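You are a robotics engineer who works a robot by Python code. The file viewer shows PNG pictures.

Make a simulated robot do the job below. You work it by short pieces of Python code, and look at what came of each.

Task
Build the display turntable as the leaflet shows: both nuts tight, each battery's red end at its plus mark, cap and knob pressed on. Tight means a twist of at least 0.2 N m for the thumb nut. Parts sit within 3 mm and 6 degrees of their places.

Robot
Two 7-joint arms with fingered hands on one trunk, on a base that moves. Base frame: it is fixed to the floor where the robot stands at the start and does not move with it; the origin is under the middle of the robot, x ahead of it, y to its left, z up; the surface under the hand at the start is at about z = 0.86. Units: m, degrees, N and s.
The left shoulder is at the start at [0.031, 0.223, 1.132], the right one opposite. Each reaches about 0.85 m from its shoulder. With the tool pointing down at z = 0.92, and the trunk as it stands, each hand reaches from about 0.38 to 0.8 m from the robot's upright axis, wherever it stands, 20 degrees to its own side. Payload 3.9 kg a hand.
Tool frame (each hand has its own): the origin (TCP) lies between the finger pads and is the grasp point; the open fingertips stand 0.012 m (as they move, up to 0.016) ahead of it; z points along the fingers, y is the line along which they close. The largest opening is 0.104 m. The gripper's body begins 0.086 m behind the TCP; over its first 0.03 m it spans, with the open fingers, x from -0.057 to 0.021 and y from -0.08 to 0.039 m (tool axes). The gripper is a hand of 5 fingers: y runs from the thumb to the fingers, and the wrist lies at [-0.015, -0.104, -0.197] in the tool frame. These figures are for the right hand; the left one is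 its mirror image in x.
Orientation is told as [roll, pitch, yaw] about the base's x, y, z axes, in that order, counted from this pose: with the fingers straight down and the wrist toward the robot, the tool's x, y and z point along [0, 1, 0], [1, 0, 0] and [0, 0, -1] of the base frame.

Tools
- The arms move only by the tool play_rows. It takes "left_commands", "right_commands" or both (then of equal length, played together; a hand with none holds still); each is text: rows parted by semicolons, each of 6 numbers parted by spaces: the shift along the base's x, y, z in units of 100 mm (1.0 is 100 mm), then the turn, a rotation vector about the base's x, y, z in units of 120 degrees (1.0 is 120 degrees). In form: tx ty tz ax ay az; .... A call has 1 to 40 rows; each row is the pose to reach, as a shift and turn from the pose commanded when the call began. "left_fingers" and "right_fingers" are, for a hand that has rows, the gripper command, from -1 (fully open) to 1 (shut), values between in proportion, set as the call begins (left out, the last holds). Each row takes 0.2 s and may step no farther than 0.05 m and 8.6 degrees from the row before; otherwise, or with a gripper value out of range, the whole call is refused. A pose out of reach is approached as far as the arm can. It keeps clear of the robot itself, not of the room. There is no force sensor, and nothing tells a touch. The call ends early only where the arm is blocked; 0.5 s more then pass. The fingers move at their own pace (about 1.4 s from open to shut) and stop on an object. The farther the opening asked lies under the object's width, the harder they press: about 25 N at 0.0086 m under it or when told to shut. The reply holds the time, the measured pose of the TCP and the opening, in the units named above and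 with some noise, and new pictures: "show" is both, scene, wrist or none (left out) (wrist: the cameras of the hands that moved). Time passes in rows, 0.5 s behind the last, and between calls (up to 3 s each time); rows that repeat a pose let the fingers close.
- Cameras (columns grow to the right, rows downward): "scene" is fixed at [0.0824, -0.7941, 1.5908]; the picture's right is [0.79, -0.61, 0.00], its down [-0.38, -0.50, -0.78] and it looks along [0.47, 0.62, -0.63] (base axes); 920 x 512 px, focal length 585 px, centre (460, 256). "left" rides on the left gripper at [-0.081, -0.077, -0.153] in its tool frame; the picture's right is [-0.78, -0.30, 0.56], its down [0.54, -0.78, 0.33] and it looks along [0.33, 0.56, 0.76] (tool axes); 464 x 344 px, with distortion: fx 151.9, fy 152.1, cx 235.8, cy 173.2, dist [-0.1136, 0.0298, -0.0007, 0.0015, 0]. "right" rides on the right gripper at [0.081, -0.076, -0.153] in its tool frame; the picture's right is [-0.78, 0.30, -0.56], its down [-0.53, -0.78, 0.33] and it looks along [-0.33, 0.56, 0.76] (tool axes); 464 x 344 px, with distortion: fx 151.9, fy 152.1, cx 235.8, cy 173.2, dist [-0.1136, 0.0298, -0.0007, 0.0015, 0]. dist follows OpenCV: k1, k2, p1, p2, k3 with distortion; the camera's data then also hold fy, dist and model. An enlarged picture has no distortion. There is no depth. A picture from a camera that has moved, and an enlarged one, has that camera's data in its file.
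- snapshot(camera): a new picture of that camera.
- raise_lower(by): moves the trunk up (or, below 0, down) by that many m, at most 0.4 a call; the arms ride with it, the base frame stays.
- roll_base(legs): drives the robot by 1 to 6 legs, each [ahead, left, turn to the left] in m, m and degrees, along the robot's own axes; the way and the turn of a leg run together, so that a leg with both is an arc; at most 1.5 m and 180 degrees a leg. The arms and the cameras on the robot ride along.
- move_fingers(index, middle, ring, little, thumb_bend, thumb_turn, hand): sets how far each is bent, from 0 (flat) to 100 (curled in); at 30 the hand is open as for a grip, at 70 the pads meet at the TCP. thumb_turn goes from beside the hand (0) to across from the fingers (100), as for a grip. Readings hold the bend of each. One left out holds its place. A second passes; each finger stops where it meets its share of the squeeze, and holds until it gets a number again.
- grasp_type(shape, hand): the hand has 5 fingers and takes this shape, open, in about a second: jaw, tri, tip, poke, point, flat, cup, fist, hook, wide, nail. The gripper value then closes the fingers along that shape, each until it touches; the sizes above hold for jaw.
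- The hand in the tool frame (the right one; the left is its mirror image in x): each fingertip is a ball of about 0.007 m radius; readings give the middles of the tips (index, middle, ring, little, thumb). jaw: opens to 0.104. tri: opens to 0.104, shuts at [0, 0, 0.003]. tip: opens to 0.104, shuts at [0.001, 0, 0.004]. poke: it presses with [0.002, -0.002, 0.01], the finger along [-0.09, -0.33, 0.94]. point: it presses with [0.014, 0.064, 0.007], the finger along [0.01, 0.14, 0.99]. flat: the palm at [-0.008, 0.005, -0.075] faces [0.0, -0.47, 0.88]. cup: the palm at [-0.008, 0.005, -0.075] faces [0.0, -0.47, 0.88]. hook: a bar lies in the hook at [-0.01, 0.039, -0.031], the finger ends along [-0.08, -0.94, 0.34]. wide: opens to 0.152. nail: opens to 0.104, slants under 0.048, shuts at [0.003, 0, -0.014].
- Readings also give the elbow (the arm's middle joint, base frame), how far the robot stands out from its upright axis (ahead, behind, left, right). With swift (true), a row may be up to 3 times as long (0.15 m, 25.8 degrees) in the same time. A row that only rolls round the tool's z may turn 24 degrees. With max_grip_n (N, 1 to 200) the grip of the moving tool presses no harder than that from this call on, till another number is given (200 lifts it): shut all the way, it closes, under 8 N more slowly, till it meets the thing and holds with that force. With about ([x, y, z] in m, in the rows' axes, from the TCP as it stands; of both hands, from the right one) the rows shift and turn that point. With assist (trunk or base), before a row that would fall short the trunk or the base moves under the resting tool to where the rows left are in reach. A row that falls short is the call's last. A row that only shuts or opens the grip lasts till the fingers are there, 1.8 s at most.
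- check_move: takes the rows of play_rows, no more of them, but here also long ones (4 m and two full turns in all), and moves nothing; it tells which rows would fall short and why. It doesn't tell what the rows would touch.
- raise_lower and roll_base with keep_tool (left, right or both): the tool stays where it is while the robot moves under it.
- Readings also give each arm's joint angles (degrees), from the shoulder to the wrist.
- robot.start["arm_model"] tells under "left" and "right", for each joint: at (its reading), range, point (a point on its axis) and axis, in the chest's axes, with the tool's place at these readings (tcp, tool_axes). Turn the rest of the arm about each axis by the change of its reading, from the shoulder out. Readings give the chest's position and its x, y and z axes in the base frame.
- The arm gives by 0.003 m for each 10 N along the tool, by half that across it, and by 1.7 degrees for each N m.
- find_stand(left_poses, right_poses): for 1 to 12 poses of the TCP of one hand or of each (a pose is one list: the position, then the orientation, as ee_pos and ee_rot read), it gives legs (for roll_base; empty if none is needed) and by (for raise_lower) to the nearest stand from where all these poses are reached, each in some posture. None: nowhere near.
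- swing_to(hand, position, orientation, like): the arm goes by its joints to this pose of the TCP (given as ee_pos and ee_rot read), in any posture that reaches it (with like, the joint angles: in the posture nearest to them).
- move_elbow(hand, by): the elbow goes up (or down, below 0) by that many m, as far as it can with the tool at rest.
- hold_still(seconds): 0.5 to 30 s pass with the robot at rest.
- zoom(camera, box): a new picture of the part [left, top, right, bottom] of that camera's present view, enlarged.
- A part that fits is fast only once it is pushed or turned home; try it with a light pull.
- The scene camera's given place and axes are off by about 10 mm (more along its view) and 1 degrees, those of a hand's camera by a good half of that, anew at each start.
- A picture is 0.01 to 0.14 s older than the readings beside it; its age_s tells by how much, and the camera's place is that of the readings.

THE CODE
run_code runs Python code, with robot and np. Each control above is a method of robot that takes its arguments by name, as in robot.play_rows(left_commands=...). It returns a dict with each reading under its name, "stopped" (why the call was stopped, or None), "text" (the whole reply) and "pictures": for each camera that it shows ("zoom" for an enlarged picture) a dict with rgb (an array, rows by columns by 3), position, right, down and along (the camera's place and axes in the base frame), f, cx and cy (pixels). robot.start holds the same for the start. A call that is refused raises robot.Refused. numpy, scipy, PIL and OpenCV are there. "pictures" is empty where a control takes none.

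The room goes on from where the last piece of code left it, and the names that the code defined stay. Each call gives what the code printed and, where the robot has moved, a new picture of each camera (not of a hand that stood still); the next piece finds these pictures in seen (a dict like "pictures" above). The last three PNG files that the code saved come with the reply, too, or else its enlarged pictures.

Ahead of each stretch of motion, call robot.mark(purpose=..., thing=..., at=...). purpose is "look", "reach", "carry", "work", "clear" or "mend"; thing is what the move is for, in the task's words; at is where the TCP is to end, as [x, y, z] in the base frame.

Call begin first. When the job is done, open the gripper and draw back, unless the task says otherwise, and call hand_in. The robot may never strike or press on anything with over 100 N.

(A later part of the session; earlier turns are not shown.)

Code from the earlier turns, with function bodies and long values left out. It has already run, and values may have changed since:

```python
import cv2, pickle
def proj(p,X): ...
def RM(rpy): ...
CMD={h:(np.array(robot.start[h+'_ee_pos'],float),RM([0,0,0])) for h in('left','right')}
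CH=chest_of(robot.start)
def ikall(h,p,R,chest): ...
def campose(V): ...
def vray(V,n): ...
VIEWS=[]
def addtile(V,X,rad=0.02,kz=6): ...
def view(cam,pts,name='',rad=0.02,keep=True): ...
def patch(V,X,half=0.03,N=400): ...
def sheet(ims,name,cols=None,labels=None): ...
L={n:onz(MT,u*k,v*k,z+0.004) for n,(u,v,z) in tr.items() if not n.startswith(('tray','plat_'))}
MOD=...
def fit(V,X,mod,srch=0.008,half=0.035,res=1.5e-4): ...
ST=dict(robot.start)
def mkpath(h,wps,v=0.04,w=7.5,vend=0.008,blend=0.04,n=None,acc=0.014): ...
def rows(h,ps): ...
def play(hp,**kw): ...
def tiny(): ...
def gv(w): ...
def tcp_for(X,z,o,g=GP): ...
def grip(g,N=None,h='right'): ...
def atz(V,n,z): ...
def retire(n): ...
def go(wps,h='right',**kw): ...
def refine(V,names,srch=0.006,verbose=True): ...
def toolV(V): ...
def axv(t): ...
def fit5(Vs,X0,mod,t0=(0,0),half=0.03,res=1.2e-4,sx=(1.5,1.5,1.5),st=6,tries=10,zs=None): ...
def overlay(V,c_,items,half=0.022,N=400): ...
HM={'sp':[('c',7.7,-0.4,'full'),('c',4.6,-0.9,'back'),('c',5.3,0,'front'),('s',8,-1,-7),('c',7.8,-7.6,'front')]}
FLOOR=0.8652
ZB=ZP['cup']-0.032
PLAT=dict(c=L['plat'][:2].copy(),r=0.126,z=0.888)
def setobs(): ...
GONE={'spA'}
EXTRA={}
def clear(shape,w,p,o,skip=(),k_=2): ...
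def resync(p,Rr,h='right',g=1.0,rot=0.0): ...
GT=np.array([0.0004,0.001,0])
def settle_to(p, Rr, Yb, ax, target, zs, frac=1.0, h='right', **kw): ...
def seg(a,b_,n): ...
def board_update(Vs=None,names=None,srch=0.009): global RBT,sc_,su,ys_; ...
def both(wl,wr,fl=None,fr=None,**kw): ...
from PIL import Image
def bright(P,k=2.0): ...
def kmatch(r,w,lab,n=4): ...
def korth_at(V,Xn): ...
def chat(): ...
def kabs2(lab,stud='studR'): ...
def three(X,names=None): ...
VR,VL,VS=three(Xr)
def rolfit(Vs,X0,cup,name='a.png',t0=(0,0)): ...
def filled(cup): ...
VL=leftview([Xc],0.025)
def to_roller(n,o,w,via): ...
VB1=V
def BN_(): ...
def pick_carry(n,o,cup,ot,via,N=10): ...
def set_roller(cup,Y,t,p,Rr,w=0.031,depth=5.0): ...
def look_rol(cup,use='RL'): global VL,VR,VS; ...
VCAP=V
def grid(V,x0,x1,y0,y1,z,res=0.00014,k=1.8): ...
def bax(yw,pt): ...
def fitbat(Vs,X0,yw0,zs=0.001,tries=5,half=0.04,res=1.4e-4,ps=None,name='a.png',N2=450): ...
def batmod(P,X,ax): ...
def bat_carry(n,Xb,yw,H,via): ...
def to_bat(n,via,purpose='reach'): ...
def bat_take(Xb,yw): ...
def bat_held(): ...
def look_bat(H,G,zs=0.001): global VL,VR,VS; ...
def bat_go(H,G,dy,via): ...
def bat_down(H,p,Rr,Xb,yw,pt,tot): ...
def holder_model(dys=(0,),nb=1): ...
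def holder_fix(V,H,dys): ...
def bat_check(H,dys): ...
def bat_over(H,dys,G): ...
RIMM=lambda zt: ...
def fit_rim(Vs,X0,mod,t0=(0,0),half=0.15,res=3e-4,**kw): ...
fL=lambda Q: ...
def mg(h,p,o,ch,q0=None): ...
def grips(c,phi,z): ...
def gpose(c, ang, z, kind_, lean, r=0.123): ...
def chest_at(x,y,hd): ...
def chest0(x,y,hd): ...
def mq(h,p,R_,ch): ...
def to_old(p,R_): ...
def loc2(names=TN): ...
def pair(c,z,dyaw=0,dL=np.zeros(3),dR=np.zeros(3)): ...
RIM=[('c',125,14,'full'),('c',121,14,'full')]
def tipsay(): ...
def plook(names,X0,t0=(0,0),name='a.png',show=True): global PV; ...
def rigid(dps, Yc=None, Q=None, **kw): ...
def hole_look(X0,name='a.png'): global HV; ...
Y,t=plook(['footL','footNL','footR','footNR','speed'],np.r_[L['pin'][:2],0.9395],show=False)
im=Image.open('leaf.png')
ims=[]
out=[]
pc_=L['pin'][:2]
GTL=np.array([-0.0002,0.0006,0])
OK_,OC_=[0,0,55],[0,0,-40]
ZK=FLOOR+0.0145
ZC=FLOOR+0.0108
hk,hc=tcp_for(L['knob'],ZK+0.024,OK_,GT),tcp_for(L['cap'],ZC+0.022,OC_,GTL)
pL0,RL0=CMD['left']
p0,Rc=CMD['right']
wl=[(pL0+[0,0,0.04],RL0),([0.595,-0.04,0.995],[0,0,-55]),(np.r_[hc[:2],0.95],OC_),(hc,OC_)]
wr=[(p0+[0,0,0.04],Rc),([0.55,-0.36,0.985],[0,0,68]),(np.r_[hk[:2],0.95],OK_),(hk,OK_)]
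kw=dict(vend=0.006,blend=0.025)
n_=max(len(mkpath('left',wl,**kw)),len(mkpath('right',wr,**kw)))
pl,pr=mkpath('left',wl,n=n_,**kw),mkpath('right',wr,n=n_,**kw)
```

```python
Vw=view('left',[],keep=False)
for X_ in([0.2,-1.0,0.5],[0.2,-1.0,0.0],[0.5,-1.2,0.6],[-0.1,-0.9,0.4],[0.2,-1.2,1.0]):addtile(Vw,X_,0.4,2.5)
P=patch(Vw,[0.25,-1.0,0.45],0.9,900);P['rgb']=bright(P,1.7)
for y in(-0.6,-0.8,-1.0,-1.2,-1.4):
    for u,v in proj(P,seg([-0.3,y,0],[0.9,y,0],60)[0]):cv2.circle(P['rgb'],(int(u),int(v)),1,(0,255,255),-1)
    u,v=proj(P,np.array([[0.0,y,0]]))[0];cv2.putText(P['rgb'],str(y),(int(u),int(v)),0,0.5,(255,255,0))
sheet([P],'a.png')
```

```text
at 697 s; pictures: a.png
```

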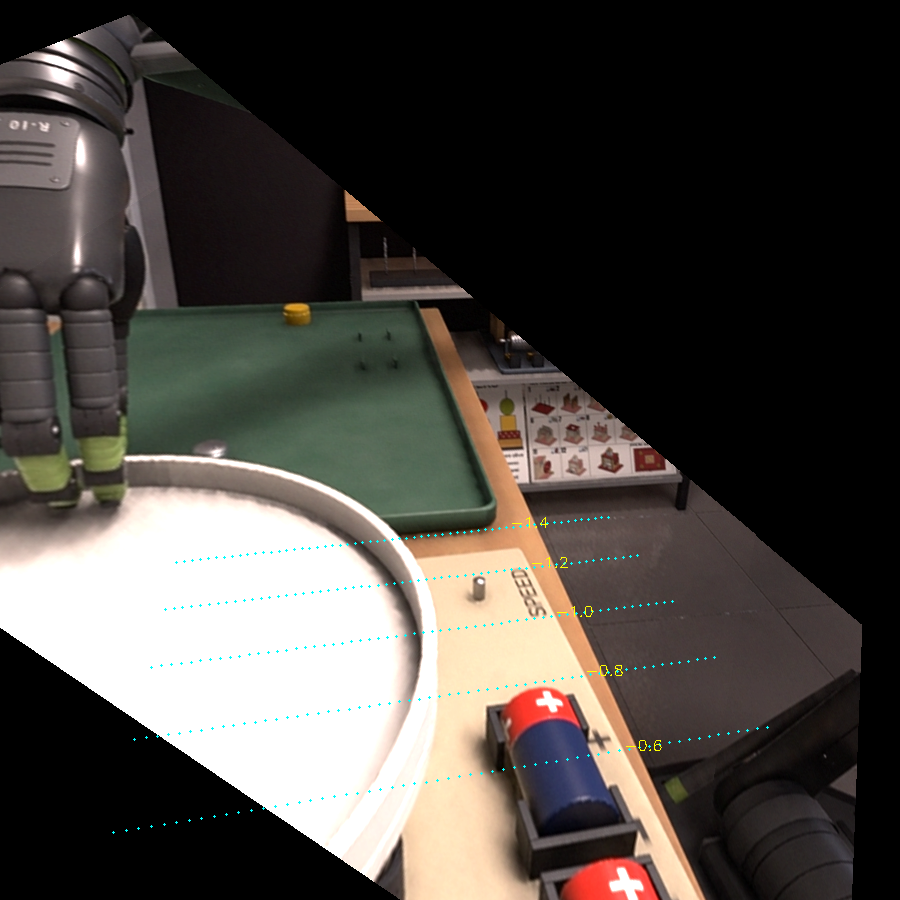

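```python
OK_=[0,0,30];hk=tcp_for(L['knob'],ZK+0.024,OK_,GT)
wr=[(p0+[0,0,0.04],Rc),([0.55,-0.36,0.985],[0,0,50]),(np.r_[hk[:2],0.95],OK_),(hk,OK_)]
robot.mark(purpose='reach',thing='cap and knob',at=[*hc[:2],ZC])
both(wl,wr,fl=gv(0.036),fr=gv(0.040),**kw)
O=loc2(['knob','cap','speed','footR','footNR','footFR']);ims=[]
for h,n in(('left','cap'),('right','knob')):
    V,p,Rr=O[h];resync(p,Rr,h);f=fit(V,L[n],MOD[n],0.004);X_=atz(V,f['n'],L[n][2]);print(n,'q %.2f'%f['q'],'off map',np.round((X_-L[n])*1000,1),'in tool',np.round(Rr.T@(X_-p)*1000,1),ST[h+'_elbow'])
    addtile(V,L[n],0.04);ims.append(overlay(V,L[n],[(L[n],MOD[n],(0,0))],half=0.045,N=500))
sheet(ims,'a.png')
```

```text
too few ['cap']
cam [ 0.5824 -0.1603  0.8974] [ -0.1   0.2 -40.5] - cmd [ 0.3 -0.3 -0.6] n 1
    ['cap'] rot-cmd [ 0.05  0.25 -0.5 ]
cam [ 0.5185 -0.5072  0.9036] [ 0.1  0.1 30. ] - cmd [-0.2  0.3 -0.1] n 2
    ['knob', 'cap'] rot-cmd [0.02 0.14 0.03]
cap q 0.83 off map [ 0. -0.  0.] in tool [-0.1  0.3 23.3] [0.3716, 0.1729, 1.0065]
knob q 0.98 off map [0. 0. 0.] in tool [ 0.   1.1 20.7] [0.1434, -0.6531, 1.1048]
at 702 s; pictures: scene, right, left, a.png
```

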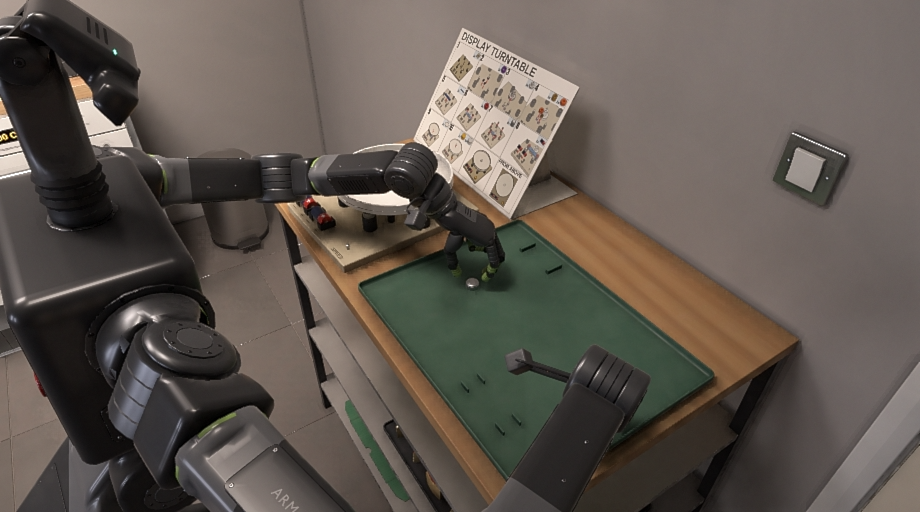

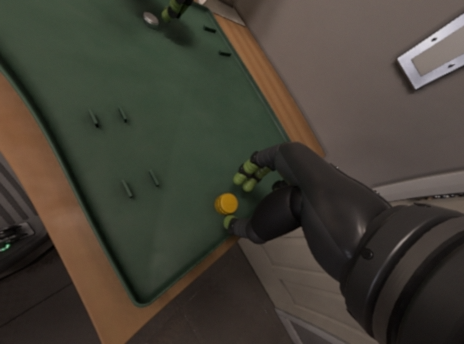

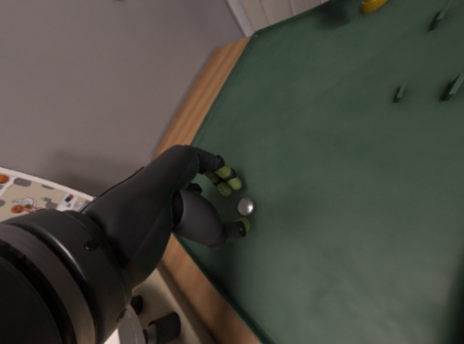

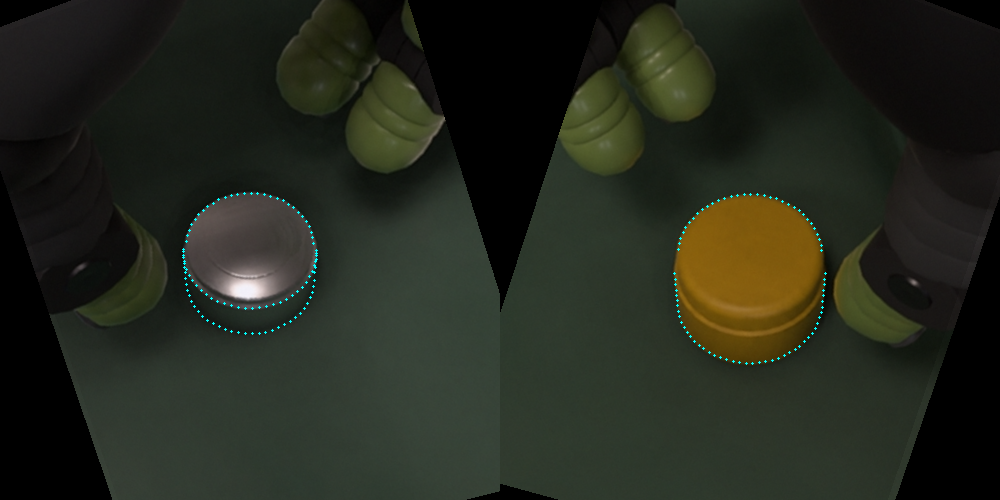

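```python
go([(tcp_for(L['cap'],ZC-0.0002,OC_,GTL),OC_)],h='left',vend=0.005)
grip(1,10,h='left');print(ST['left_gripper_width'],ST['left_fingertips'][:2],ST['left_fingertips'][4],ST['left_ee_pos'],ST['left_elbow'])
robot.mark(purpose='carry',thing='cap',at=[*L['pin'][:2],0.951])
p0,Rc=CMD['left'];play({'left':[(p0+[0,0,z],Rc) for z in(0.006,0.015,0.026)]});print(ST['left_gripper_width'])
HM['cap']=[('s',12,0,-8.5),('c',12,0,'front'),('c',11.4,1.6,'back'),('c',12,-8.9,'front')]
Vl=view('left',[],keep=False);p,Rr=toolV(Vl);Xc=p+Rr@[0,0.0005,0.002];addtile(Vl,Xc);VS=view('scene',[Xc],keep=False)
Y,t,q=fit5([Vl,VS],Xc,HM['cap'],tries=4,zs=0.001,st=2,sx=(1,1,1));print('q %.2f'%q,'tool',np.round(Rr.T@(Y-p)*1000,1),np.round(t,1))
sheet([overlay(V,Y,[(Y,HM['cap'],t)],half=0.03,N=500) for V in(Vl,VS)],'a.png')
```

```text
0.0175 [[-0.0089, 0.0164, 0.0043], [0.0097, 0.0154, 0.0046]] [-0.0003, -0.0152, 0.0035] [0.5815, -0.16, 0.8795] [0.3688, 0.178, 0.9962]
0.0168
q 0.57 tool [2.  2.  6.2] [-1.2 -3. ]
at 705 s; pictures: scene, left, a.png
```

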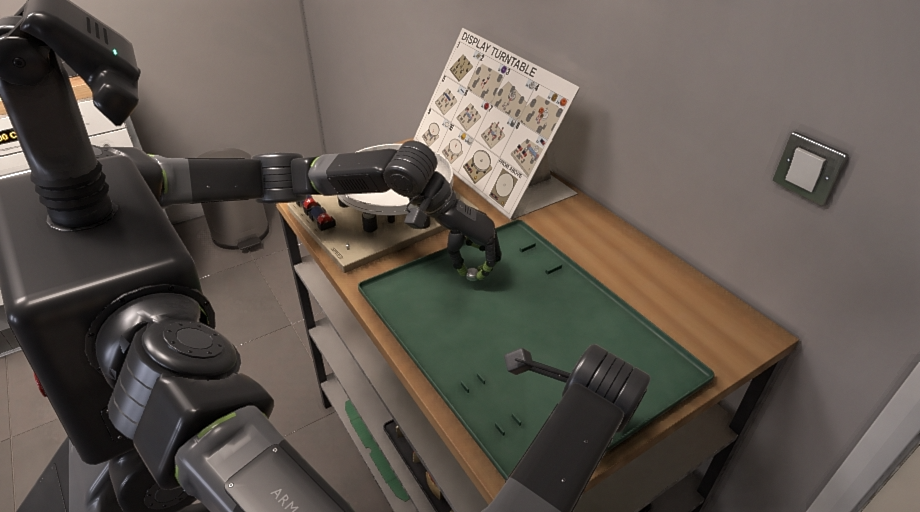

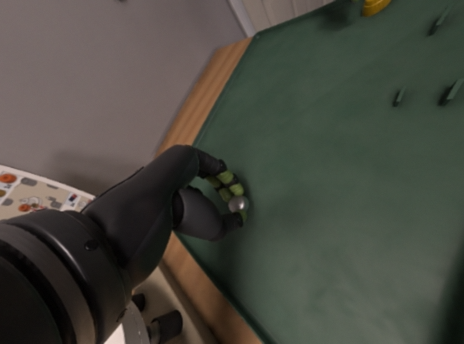

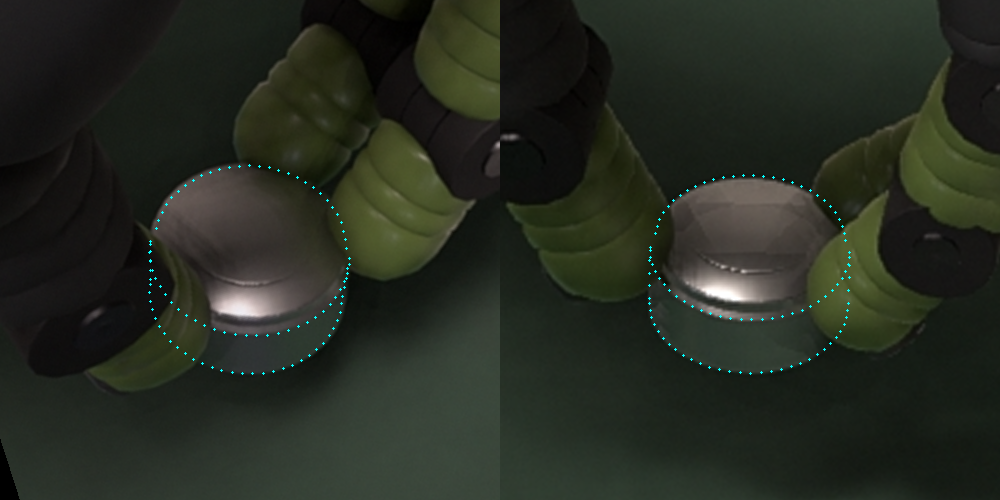

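```python
def cap_in(V):
    p,Rr=toolV(V);Xc=p+Rr@[0.001,0.0012,0.0045];addtile(V,Xc);f=fit(V,Xc,HM['cap'],0.003);Z=atz(V,f['n'],Xc[2]);return np.round(Rr.T@(Z-p)*1000,2),round(f['q'],2)
Vl2=view('left',[],keep=False);a_,b_=cap_in(Vl),cap_in(Vl2);print(a_,b_,ST['left_gripper_width'])
assert np.abs(a_[0]-b_[0]).max()<0.4
OP=[0,0,-35];GC=np.array([0.001,0.0012,0.0045]);HC=0.0089
tp=L['pin']+[0,0,0.004+HC]-RM(OP)@GC;p0,Rc=CMD['left']
go([(np.r_[p0[:2]+[0,0.01],0.95],Rc),([0.592,-0.07,0.985],OP),(np.r_[tp[:2],0.988],OP),(tp,OP)],h='left',vend=0.004,blend=0.025,acc=0.009,v=0.035)
def cap_look(names=['footL','footNL','footNR','footR','speed'],t0=(0,0)):
    global Vl,VS
    Vl=view('left',[],keep=False);refine(Vl,names,0.005);print(list(Vl['obs']),cap_in(Vl));p,Rr=toolV(Vl);Xc=p+Rr@GC
    VS=view('scene',[Xc,L['pin']],keep=False);refine(VS,['footNL','footNR','footR','speed','footFR'],0.004);addtile(Vl,L['pin'])
    Y,t,q=fit5([Vl,VS],Xc,HM['cap'],t0,tries=4,zs=0.002,st=2,sx=(1,1,1));print('q %.2f'%q,'tool',np.round(Rr.T@(Y-p)*1000,1),np.round(t,1),'foot-pin top',np.round((Y-HC*axv(t)-L['pin'])*1000,1),'w',ST['left_gripper_width'],'cam-cmd',np.round((p-CMD['left'][0])*1000,1))
    sheet([overlay(V,Y-[0,0,0.008],[(Y,HM['cap'],t),(L['pin'],MOD['pin'],(0,0))],half=0.028,N=560) for V in(Vl,VS)],'a.png');return p,Rr,Y,t
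p,Rr,Y,t=cap_look()
```

```text
(array([1.43, 1.25, 4.5 ]), np.float64(0.59)) (array([1.55, 1.22, 4.5 ]), np.float64(0.56)) 0.0168
too few ['speed']
['speed'] (array([1.82, 1.28, 4.5 ]), np.float64(0.45))
scene n 3 med 0.33 max 0.69 d [-0.1 -0.6  0.8] [-0.06 -0.02  0.32]
q 0.53 tool [1.7 1.6 4.2] [-1.2 -3. ] foot-pin top [0.6 1.6 5.8] w 0.0169 cam-cmd [-0.3  0.8  1.5]
at 709 s; pictures: scene, left, a.png
```

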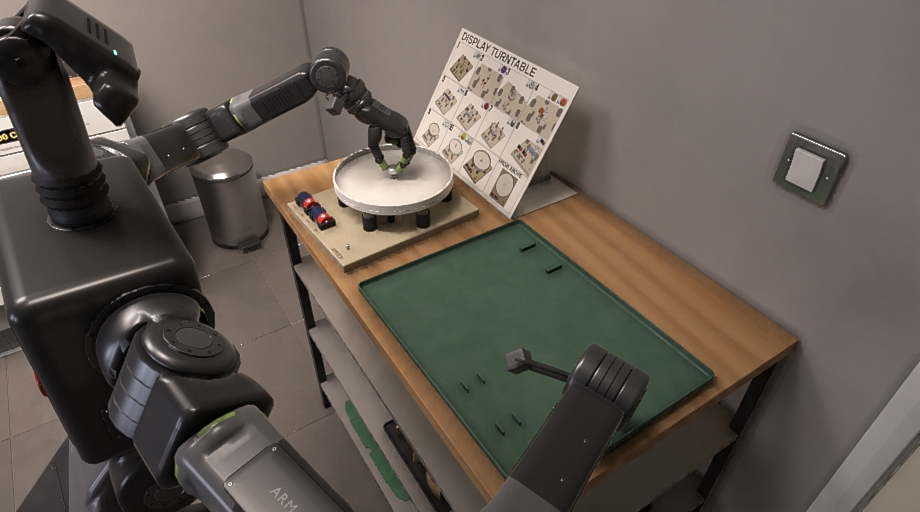

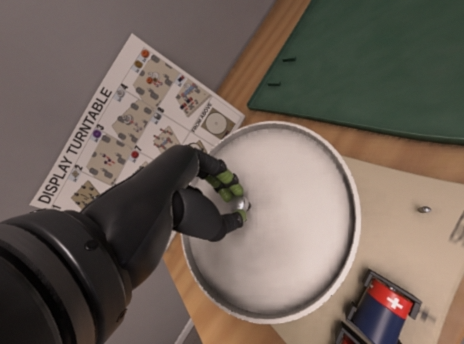

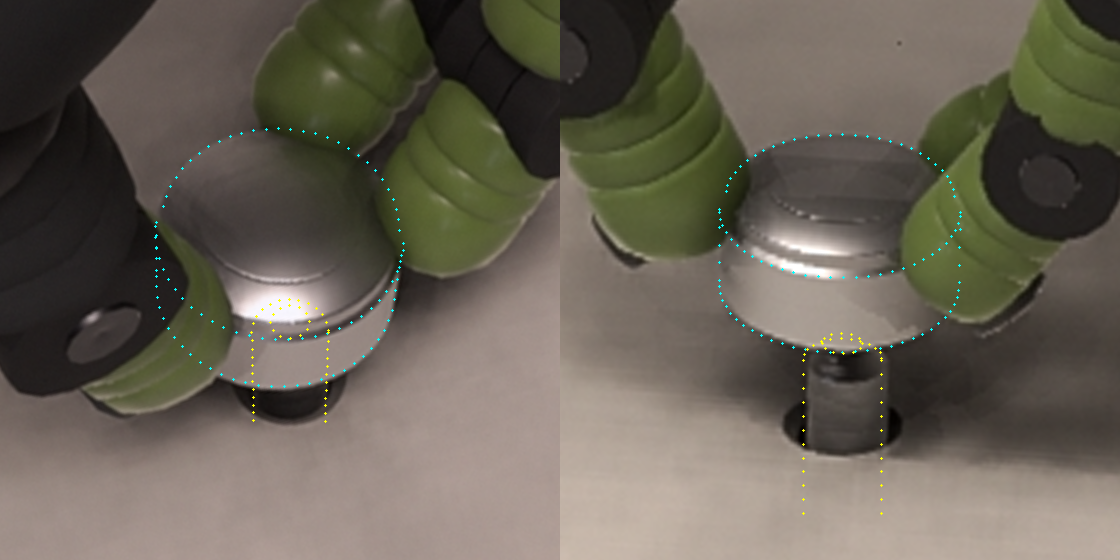

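```python
foot=np.r_[L['pin'][:2]+[0.0001,0.00145],Y[2]-HC]
robot.mark(purpose='work',thing='cap',at=(CMD['left'][0]-[0,0,0.016]).tolist())
settle_to(p,Rr,foot,axv(t),L['pin'],[2,4.5,7,9.5,12,14.5,16.5],0.7,h='left')
def cap_state(name='a.png',z0=0.9395):
    global Vl,VS
    Xc=np.r_[L['pin'][:2],z0+HC];Vl=view('left',[Xc],keep=False);VS=view('scene',[Xc],keep=False);refine(VS,['footNL','footNR','footR','speed','footFR','knob'],0.003,verbose=False)
    f=fit(VS,Xc,HM['cap'],0.006);C,d=vray(VS,f['n']);s=((Xc-C)[:2]@d[:2])/(d[:2]@d[:2]);Z=C+s*d;print('scene: cap foot z %.4f'%(Z[2]-HC),'side %.1f'%(np.cross(d,Xc-C)[2]/np.linalg.norm(d[:2])*1000),'q %.2f'%f['q'],'w',ST['left_gripper_width'],'read-cmd',np.round((np.array(ST['left_ee_pos'])-CMD['left'][0])*1000,1))
    sheet([patch(Vl,Xc,0.028,560),overlay(VS,Xc,[(Z,HM['cap'],(0,0))],half=0.028,N=560)],name);return Z[2]-HC
zc1=cap_state()
```

```text
scene: cap foot z 0.9402 side 3.0 q 0.46 w 0.0165 read-cmd [ 0.8 -0.6  4. ]
at 711 s; pictures: scene, left, a.png
```

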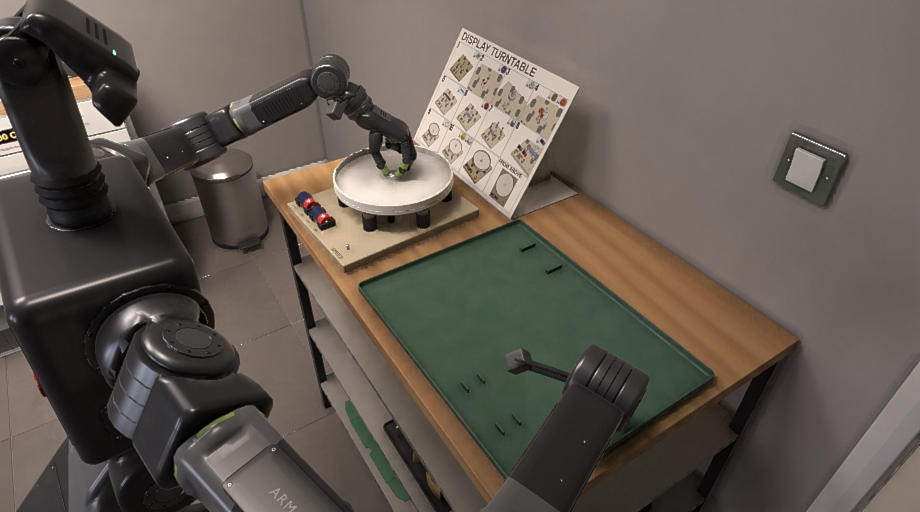

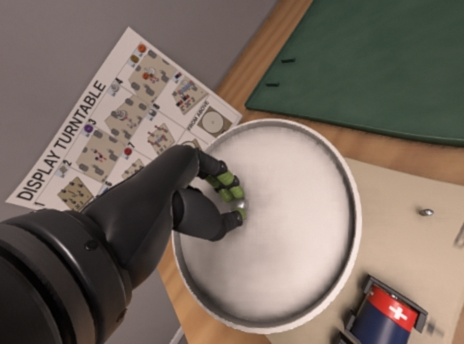

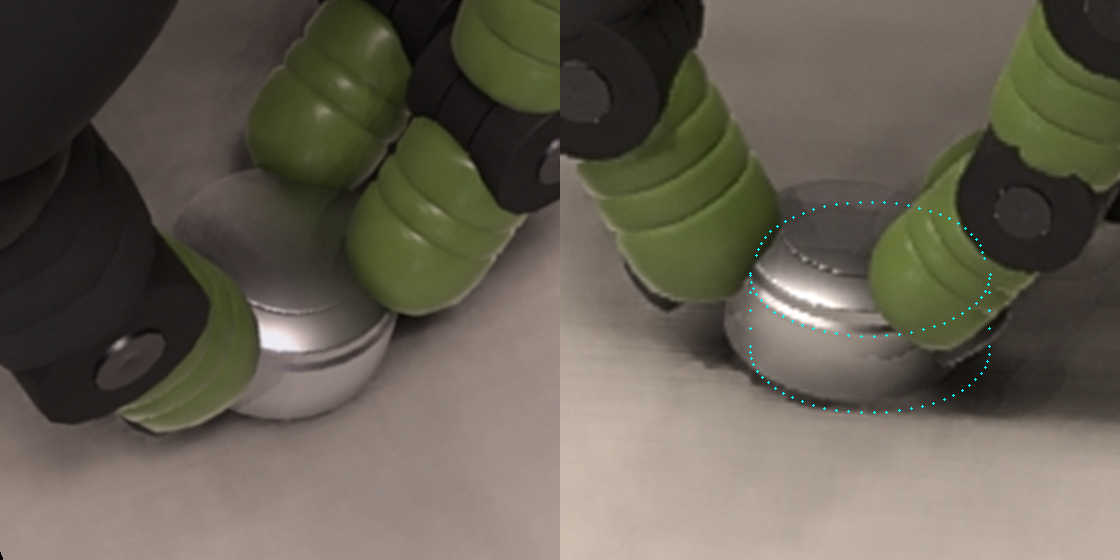

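```python
def cap_fit(t0=(0,0),X0=None,st=5,name='a.png'):
    global Vl,VS
    Xc=np.r_[L['pin'][:2],0.95] if X0 is None else X0
    Vl=view('left',[Xc],keep=False);VS=view('scene',[Xc],keep=False)
    # fix both views on the platter's rim
    for V in(Vl,VS):
        X_=np.r_[L['pin'][:2],0.9398]
        for a in np.arange(0,360,24):addtile(V,X_+[0.123*np.cos(np.radians(a)),0.123*np.sin(np.radians(a)),0.01],0.03,4)
        f=fit(V,X_,RIM,0.004,half=0.15,res=2.5e-4);Z=atz(V,f['n'],X_[2]);V['C']=V['C']-(Z-X_);print(V['cam'],'rim q %.2f'%f['q'],np.round((Z-X_)*1000,1))
    Y,t,q=fit5([Vl,VS],Xc,HM['cap'],t0,tries=10,st=st,sx=(1.5,1.5,1.5));print('q %.2f'%q,'tilt',np.round(t,1),'ring top-pin top',np.round((Y-L['pin'])*1000,1),'foot',np.round((Y-HC*axv(t)-L['pin'])*1000,1))
    ims=[overlay(V,Xc,[(Y,HM['cap'],t)],half=0.024,N=480) for V in(Vl,VS)]+[bright(patch(V,Xc,0.024,480),1.4) for V in(Vl,VS)];sheet(ims,name,2);return Y,t
Y,t=cap_fit((8,-5));print(ST['left_fingertips'][:2],ST['left_fingertips'][4],ST['left_ee_pos'],CMD['left'][0])
```

```text
left rim q 0.51 [-2.7  1.8  0. ]
scene rim q 0.69 [-0.7  0.2  0. ]
q 0.37 tilt [10.7 -4.5] ring top-pin top [ 1.5 -0.4 -1.2] foot [ -0.2   0.2 -10. ]
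[[-0.0078, 0.0108, 0.0036], [0.0091, 0.0149, 0.0042]] [-0.0002, -0.0132, 0.002] [0.6038, 0.1419, 0.9563] [0.60295445 0.14254896 0.95225962]
at 711 s; pictures: a.png
```

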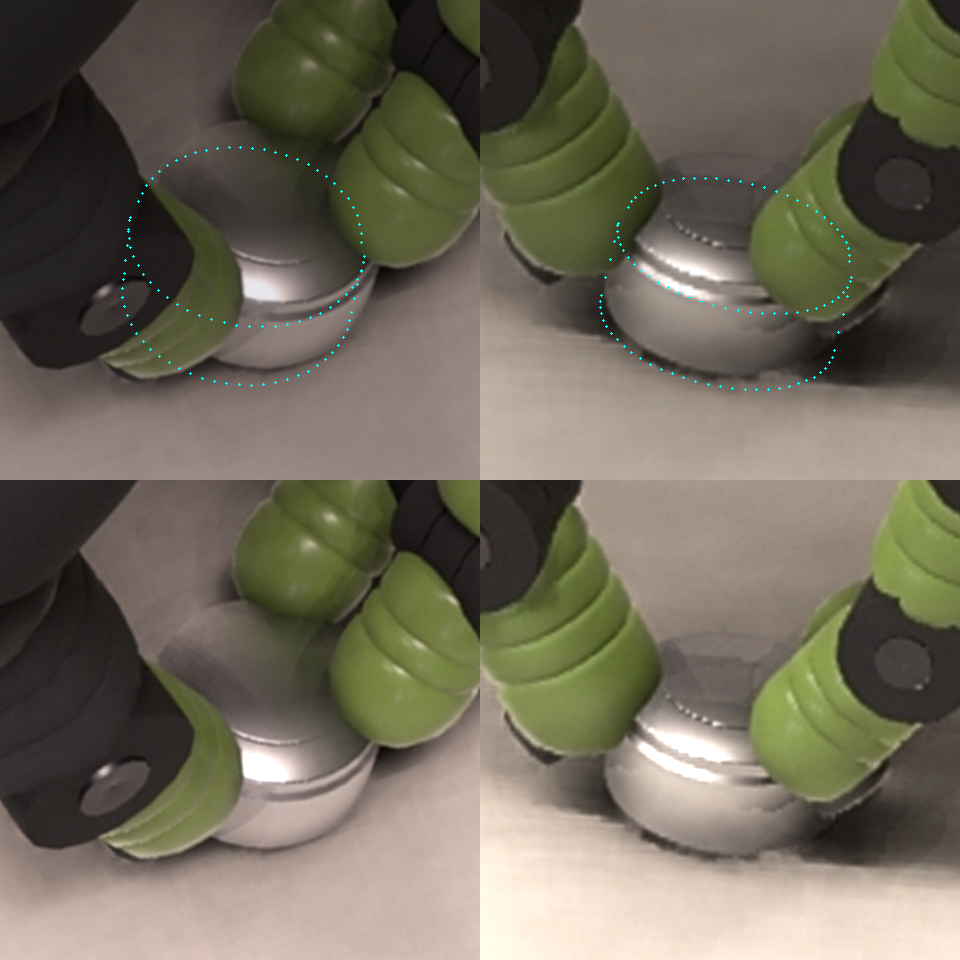

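```python
p0,Rc=CMD['left'];robot.mark(purpose='clear',thing='cap',at=(p0+[0,0,0.016]).tolist())
play({'left':[(p0+[0,0,z],Rc) for z in(0.003,0.008,0.014,0.018)]},left_fingers=gv(0.032))
def cap_fit(t0=(0,0),st=4,name='a.png',z=0.949):
    global Vl,VS
    Xc=np.r_[L['pin'][:2],z];Vl=view('left',[Xc],keep=False);VS=view('scene',[Xc],keep=False);X_=np.r_[L['pin'][:2],0.9398]
    for V in(Vl,VS):
        for a in np.arange(0,360,24):addtile(V,X_+[0.123*np.cos(np.radians(a)),0.123*np.sin(np.radians(a)),0.01],0.03,4)
    for V in(Vl,VS):
        Yr,tr,q=fit5([V],X_,RIM,(0,0),half=0.15,res=2.5e-4,tries=4,sx=(1,1,1),st=0.1,zs=0.0007 if V is Vl else 0.00005);V['C']=V['C']-(Yr-X_);print(V['cam'],'rim q %.2f'%q,np.round((Yr-X_)*1000,1),np.round(tr,2))
    Y,t,q=fit5([Vl,VS],Xc,HM['cap'],t0,tries=8,st=st,sx=(1,1,1.5));print('q %.2f'%q,'tilt',np.round(t,1),'foot-pin top',np.round((Y-HC*axv(t)-L['pin'])*1000,1))
    ims=[overlay(V,Xc,[(Y,HM['cap'],t)],half=0.024,N=480) for V in(Vl,VS)]+[bright(patch(V,Xc,0.024,480),1.4) for V in(Vl,VS)];sheet(ims,name,2);return Y,t
Y,t=cap_fit()
```

```text
left rim q 0.78 [-0.2  1.1  0.9] [-0.41 -0.18]
scene rim q 0.65 [-1.8 -0.2 -0. ] [0.53 0.02]
q 0.65 tilt [-0.5 -1. ] foot-pin top [ 1.8  0.8 -9.1]
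at 712 s; pictures: scene, left, a.png
```

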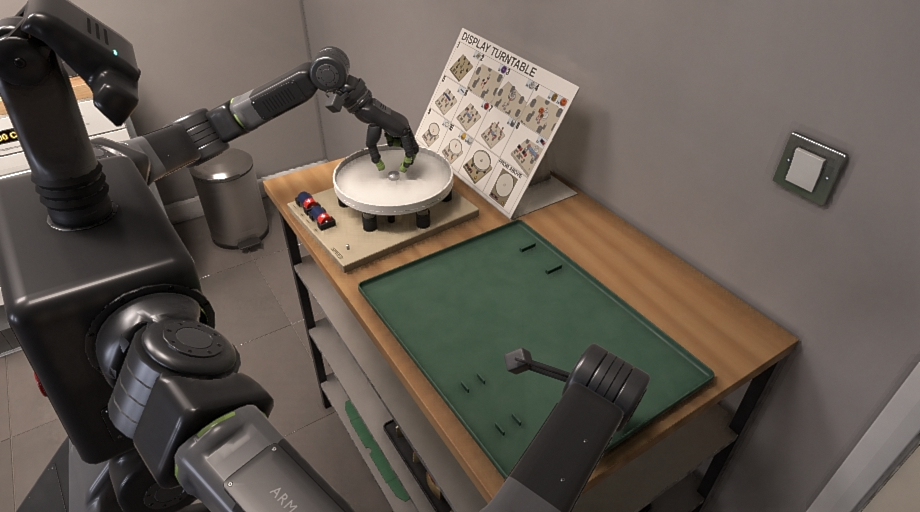

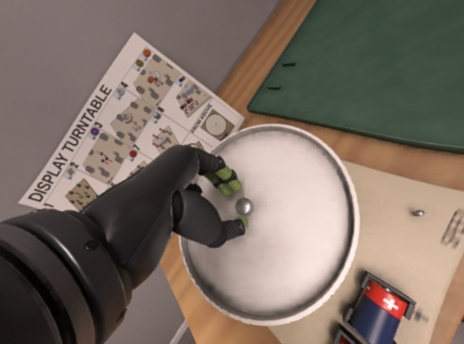

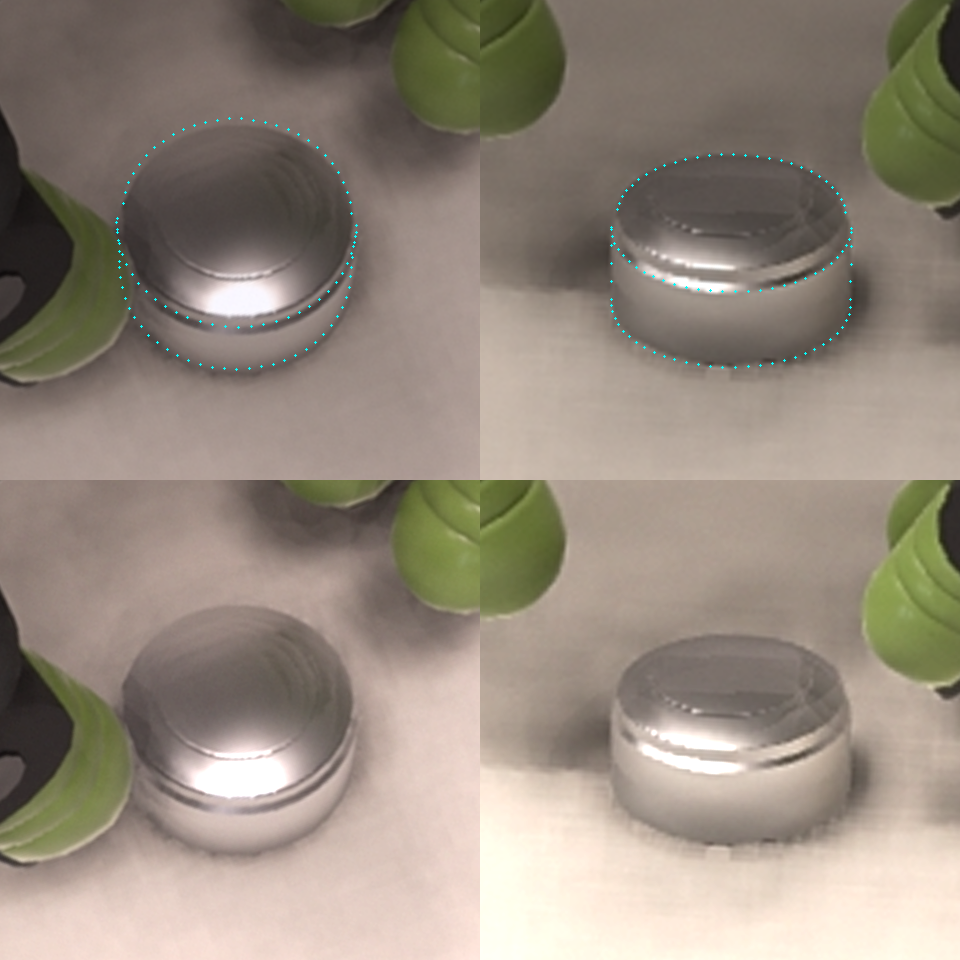

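```python
VS=view('scene',[],keep=False);names=['footNL','footNR','footR','speed','footFR']
for n in names:addtile(VS,L[n])
board_update([VS],names,0.004);print(np.round(L['pin'],4))
p,Rr=toolV(Vl);resync(p,Rr,'left');th_=np.array(ST['left_fingertips'][4]);print(th_,np.round(p,4),ST['left_ee_pos'])
Rc=RM(OP);Gp=np.array([th_[0],th_[1]-0.0015,0]);pp=tcp_for(np.r_[Y[:2]*0.5+L['pin'][:2]*0.5,0],0.9705,OP,Gp)
robot.mark(purpose='work',thing='cap',at=[*pp[:2],0.956])
p0=CMD['left'][0]
ps=[(p0+(pp-p0)*u,Rc) for u in(0.35,0.8,1.0)]+[(np.r_[pp[:2],z],Rc) for z in(0.967,0.964,0.961,0.958,0.9555)]
play({'left':ps});print('read-cmd',np.round((np.array(ST['left_ee_pos'])-CMD['left'][0])*1000,1),ST['left_fingertips'])
Xc=np.r_[L['pin'][:2],0.952];sheet([bright(patch(view(c_n,[Xc],keep=False,rad=0.035),Xc,0.035,560),1.3) for c_n in('left','scene')],'a.png')
```

```text
board moved [0.1  0.4  0.09] {'scene': (3, 0.11)}
[0.6049 0.1432 0.9498]
[ 0.0007 -0.023   0.0016] [0.6047 0.1426 0.9683] [0.6043, 0.1427, 0.9704]
read-cmd [-2.3  0.2 10.1] [[-0.0094, 0.0236, 0.0036], [0.0099, 0.0222, 0.0041], [0.0246, -0.0068, -0.0562], [0.0358, -0.0078, -0.0618], [0.0007, -0.0232, 0.0022]]
at 714 s; pictures: scene, left, a.png
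```

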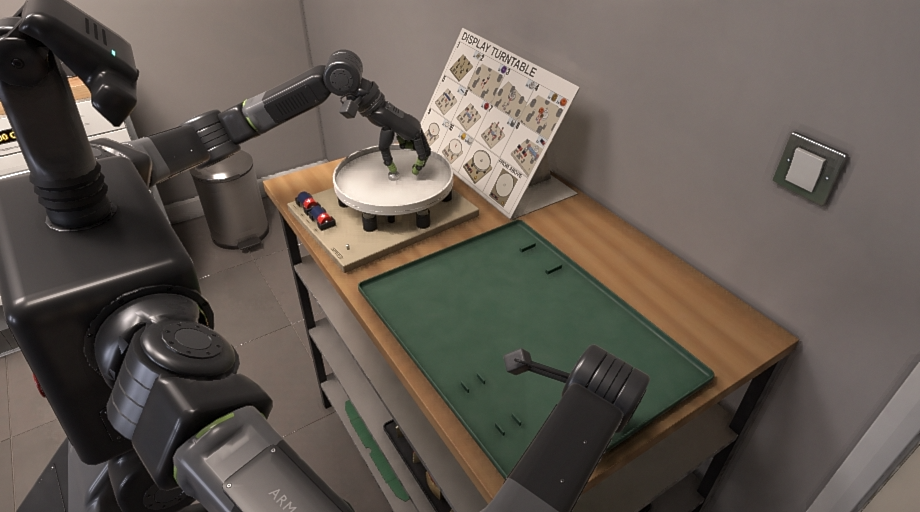

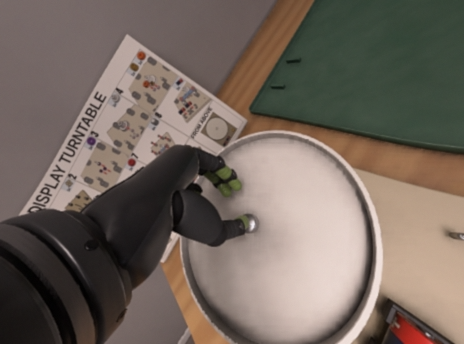

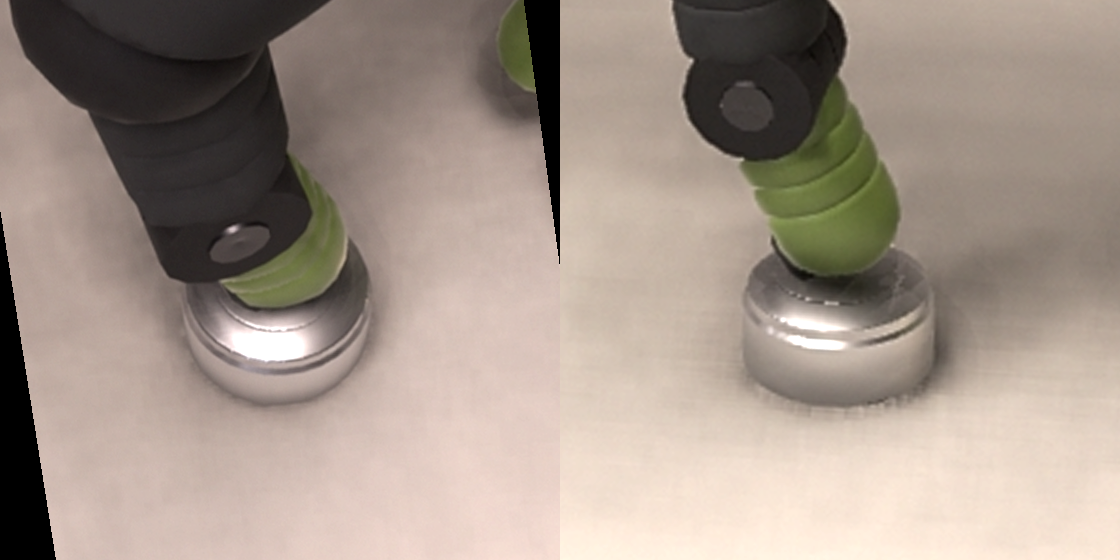

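```python
cc=np.r_[Y[:2]*0.4+L['pin'][:2]*0.6,0];pg=tcp_for(cc,0.9505,OP,GTL);p0,Rc=CMD['left']
robot.mark(purpose='work',thing='cap',at=pg.tolist())
ps=[(np.r_[p0[:2],z],Rc) for z in(0.962,0.969)]+[(np.r_[(p0+(pg-p0)*u)[:2],z],Rc) for u,z in((0.3,0.972),(0.75,0.972),(1,0.968),(1,0.961),(1,0.954),(1,0.9505))]
play({'left':ps})
def cap_z(lab):
    Xc=np.r_[L['pin'][:2],0.9495];VS=view('scene',[Xc],keep=False);f=fit(VS,Xc,[('s',12,-3,-8.5),('c',12,-8.9,'front'),('c',12,0,'front'),('c',11.4,1.6,'back')],0.005);C,d=vray(VS,f['n']);s=((Xc-C)[:2]@d[:2])/(d[:2]@d[:2]);Z=C+s*d
    print(lab,'cap foot z %.4f q %.2f'%(Z[2]-HC,f['q']),'w',ST['left_gripper_width'],'tcp z',ST['left_ee_pos'][2],'cmd %.4f'%CMD['left'][0][2]);return bright(patch(VS,Xc,0.028,420),1.3)
ims=[cap_z('open')];grip(1,6,h='left');ims.append(cap_z('gripped'))
play({'left':[(pg+[0,0,z],Rc) for z in(0.0015,0.003)]});ims.append(cap_z('pulled'));sheet(ims,'a.png')
```

```text
open cap foot z 0.9409 q 0.56 w 0.0305 tcp z 0.9531 cmd 0.9505
gripped cap foot z 0.9406 q 0.35 w 0.0184 tcp z 0.9531 cmd 0.9505
pulled cap foot z 0.9409 q 0.37 w 0.0186 tcp z 0.9539 cmd 0.9535
at 718 s; pictures: scene, left, a.png
```

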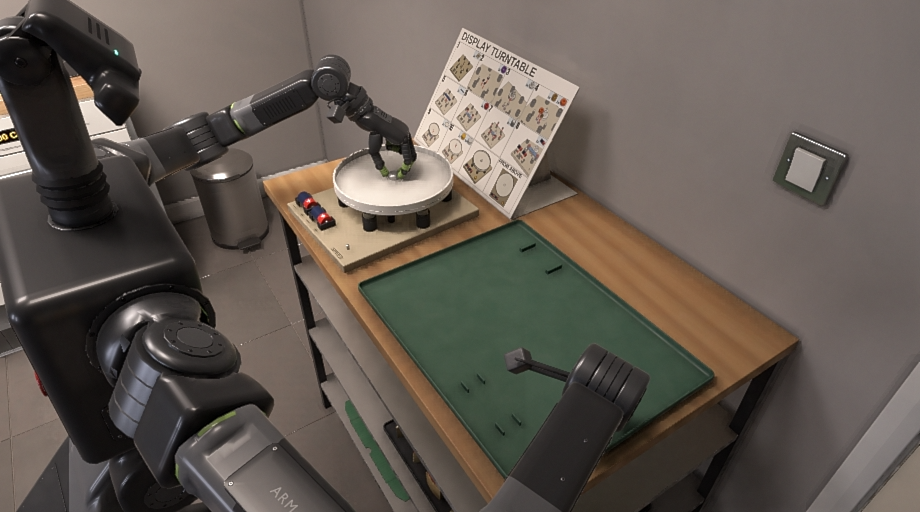

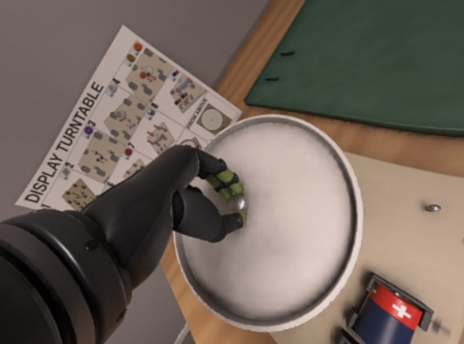

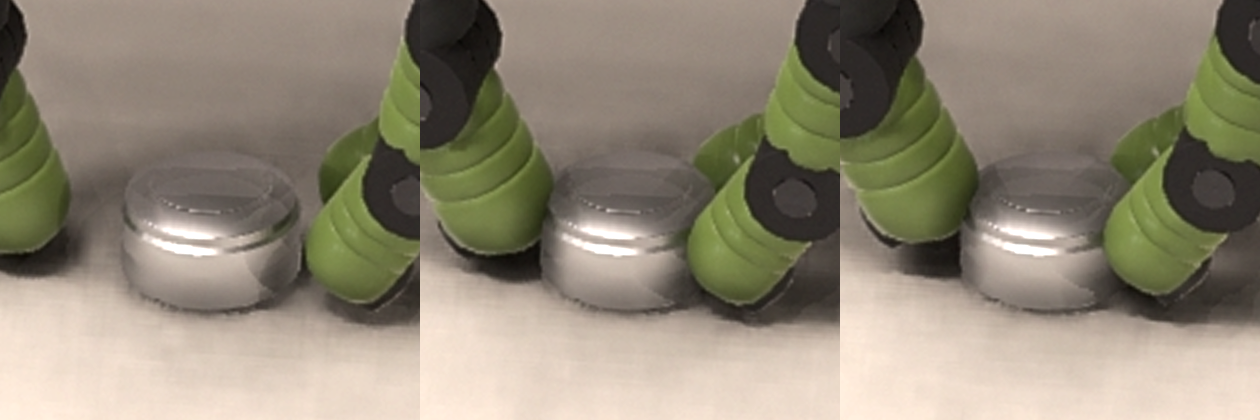

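```python
play({'left':[(pg+[0,0,z],Rc) for z in(0.0045,0.006)]});ims.append(cap_z('pulled more'));print(ST['left_fingertips'][:2],ST['left_fingertips'][4]);sheet(ims[1:],'a.png')
```

```text
pulled more cap foot z 0.9414 q 0.49 w 0.0169 tcp z 0.96 cmd 0.9565
[[-0.0085, 0.0143, 0.0028], [0.0087, 0.0155, 0.0044]] [0.0002, -0.011, 0.0021]
at 719 s; pictures: scene, left, a.png
```

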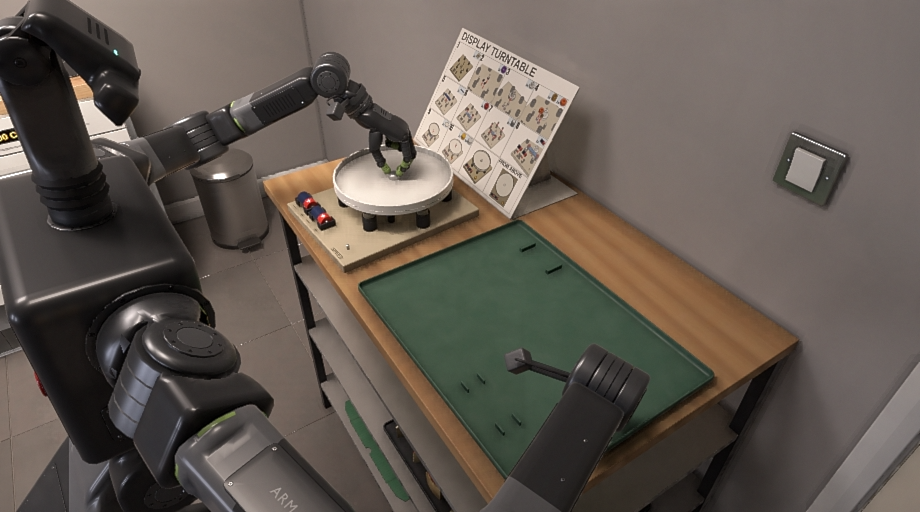

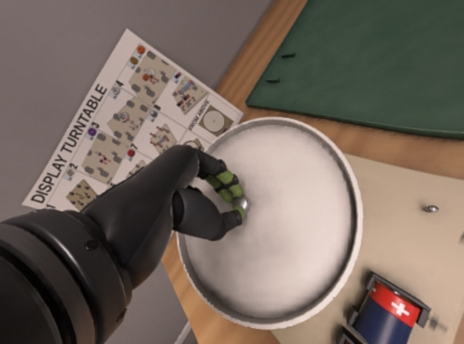

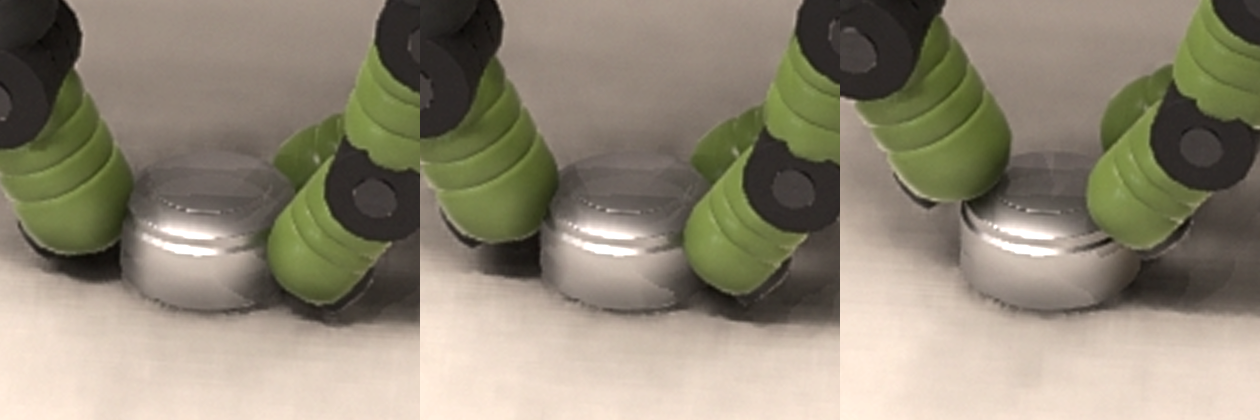

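```python
retire('cap');GONE.add('cap');EXTRA['capB']=[(*L['pin'][:2],0.012,0.954)];setobs()
pL0,RL0=CMD['left'];PARK=([0.50,0.345,1.0],[0,0,-55]);pk_=tcp_for(L['knob'],ZK,OK_,GT)
robot.mark(purpose='reach',thing='knob',at=pk_.tolist())
both([(pL0+[0,0,0.04],RL0),PARK],[(pk_,OK_)],fl=gv(0.03),vend=0.006,blend=0.02)
grip(1,12);print(ST['right_gripper_width'],ST['right_fingertips'][:2],ST['right_fingertips'][4],ST['right_ee_pos']);assert 0.015<ST['right_gripper_width']<0.03
HK=L['knob'][2]-FLOOR;GK=np.array([0.0002,0.001,ZK-L['knob'][2]]);tp=L['speed']+[0,0,0.005+HK]-RM(OK_)@GK
robot.mark(purpose='carry',thing='knob',at=(tp-[0,0,0.015]).tolist());retire('knob');GONE.add('knob');setobs()
p0,Rc=CMD['right'];go([(np.r_[p0[:2],0.935],Rc),([0.45,-0.1,0.945],OK_),(np.r_[tp[:2],0.945],OK_),(tp,OK_)],vend=0.004,blend=0.025,acc=0.01)
HM['knob']=[('c',13,-1,'back'),('c',13.8,-7.6,'front'),('s',14,-8,-16.5),('c',14,-17.2,'front')]
def knob_look(t0=(0,0)):
    global VR,VL,VS
    p,Rr=CMD['right'];X_=p+Rr@GK;VR=view('right',[X_,L['speed']],keep=False);refine(VR,['footNR','footR','footNL'],0.005);VL=view('left',[X_,L['speed']],keep=False);refine(VL,['footNR','footNL','footL','speed'],0.005)
    VS=view('scene',[X_],keep=False);p,Rr=toolV(VR);X_=p+Rr@GK
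    Y,t,q=fit5([VR],X_,HM['knob'],t0,tries=4,zs=0.0004,st=2,sx=(1,1,.3));print(list(VR['obs']),list(VL['obs']),'q %.2f'%q,'tool',np.round(Rr.T@(Y-p)*1000,1),np.round(t,1),'foot-pin top',np.round((Y-HK*axv(t)-L['speed'])*1000,1),'w',ST['right_gripper_width'],'cam-cmd',np.round((p-CMD['right'][0])*1000,1))
    sheet([overlay(V,Y-[0,0,0.015],[(Y,HM['knob'],t),(L['speed'],MOD['speed'],(0,0))],half=0.032,N=500) for V in(VR,VL,VS)],'a.png');return p,Rr,Y,t
p,Rr,Y,t=knob_look()
```

```text
0.022 [[0.0074, 0.0179, 0.0033], [-0.0087, 0.0171, 0.0041]] [0.0003, -0.0178, 0.003] [0.5177, -0.5078, 0.8803]
too few ['footNL']
too few ['footNL']
['footNL'] ['footNL'] q 0.69 tool [-0.   1.4 -2.8] [ 4.4 -1.4] foot-pin top [-2.7  0.9  5.7] w 0.0212 cam-cmd [-1.9  0.4  1. ]
at 730 s; pictures: scene, right, left, a.png
```

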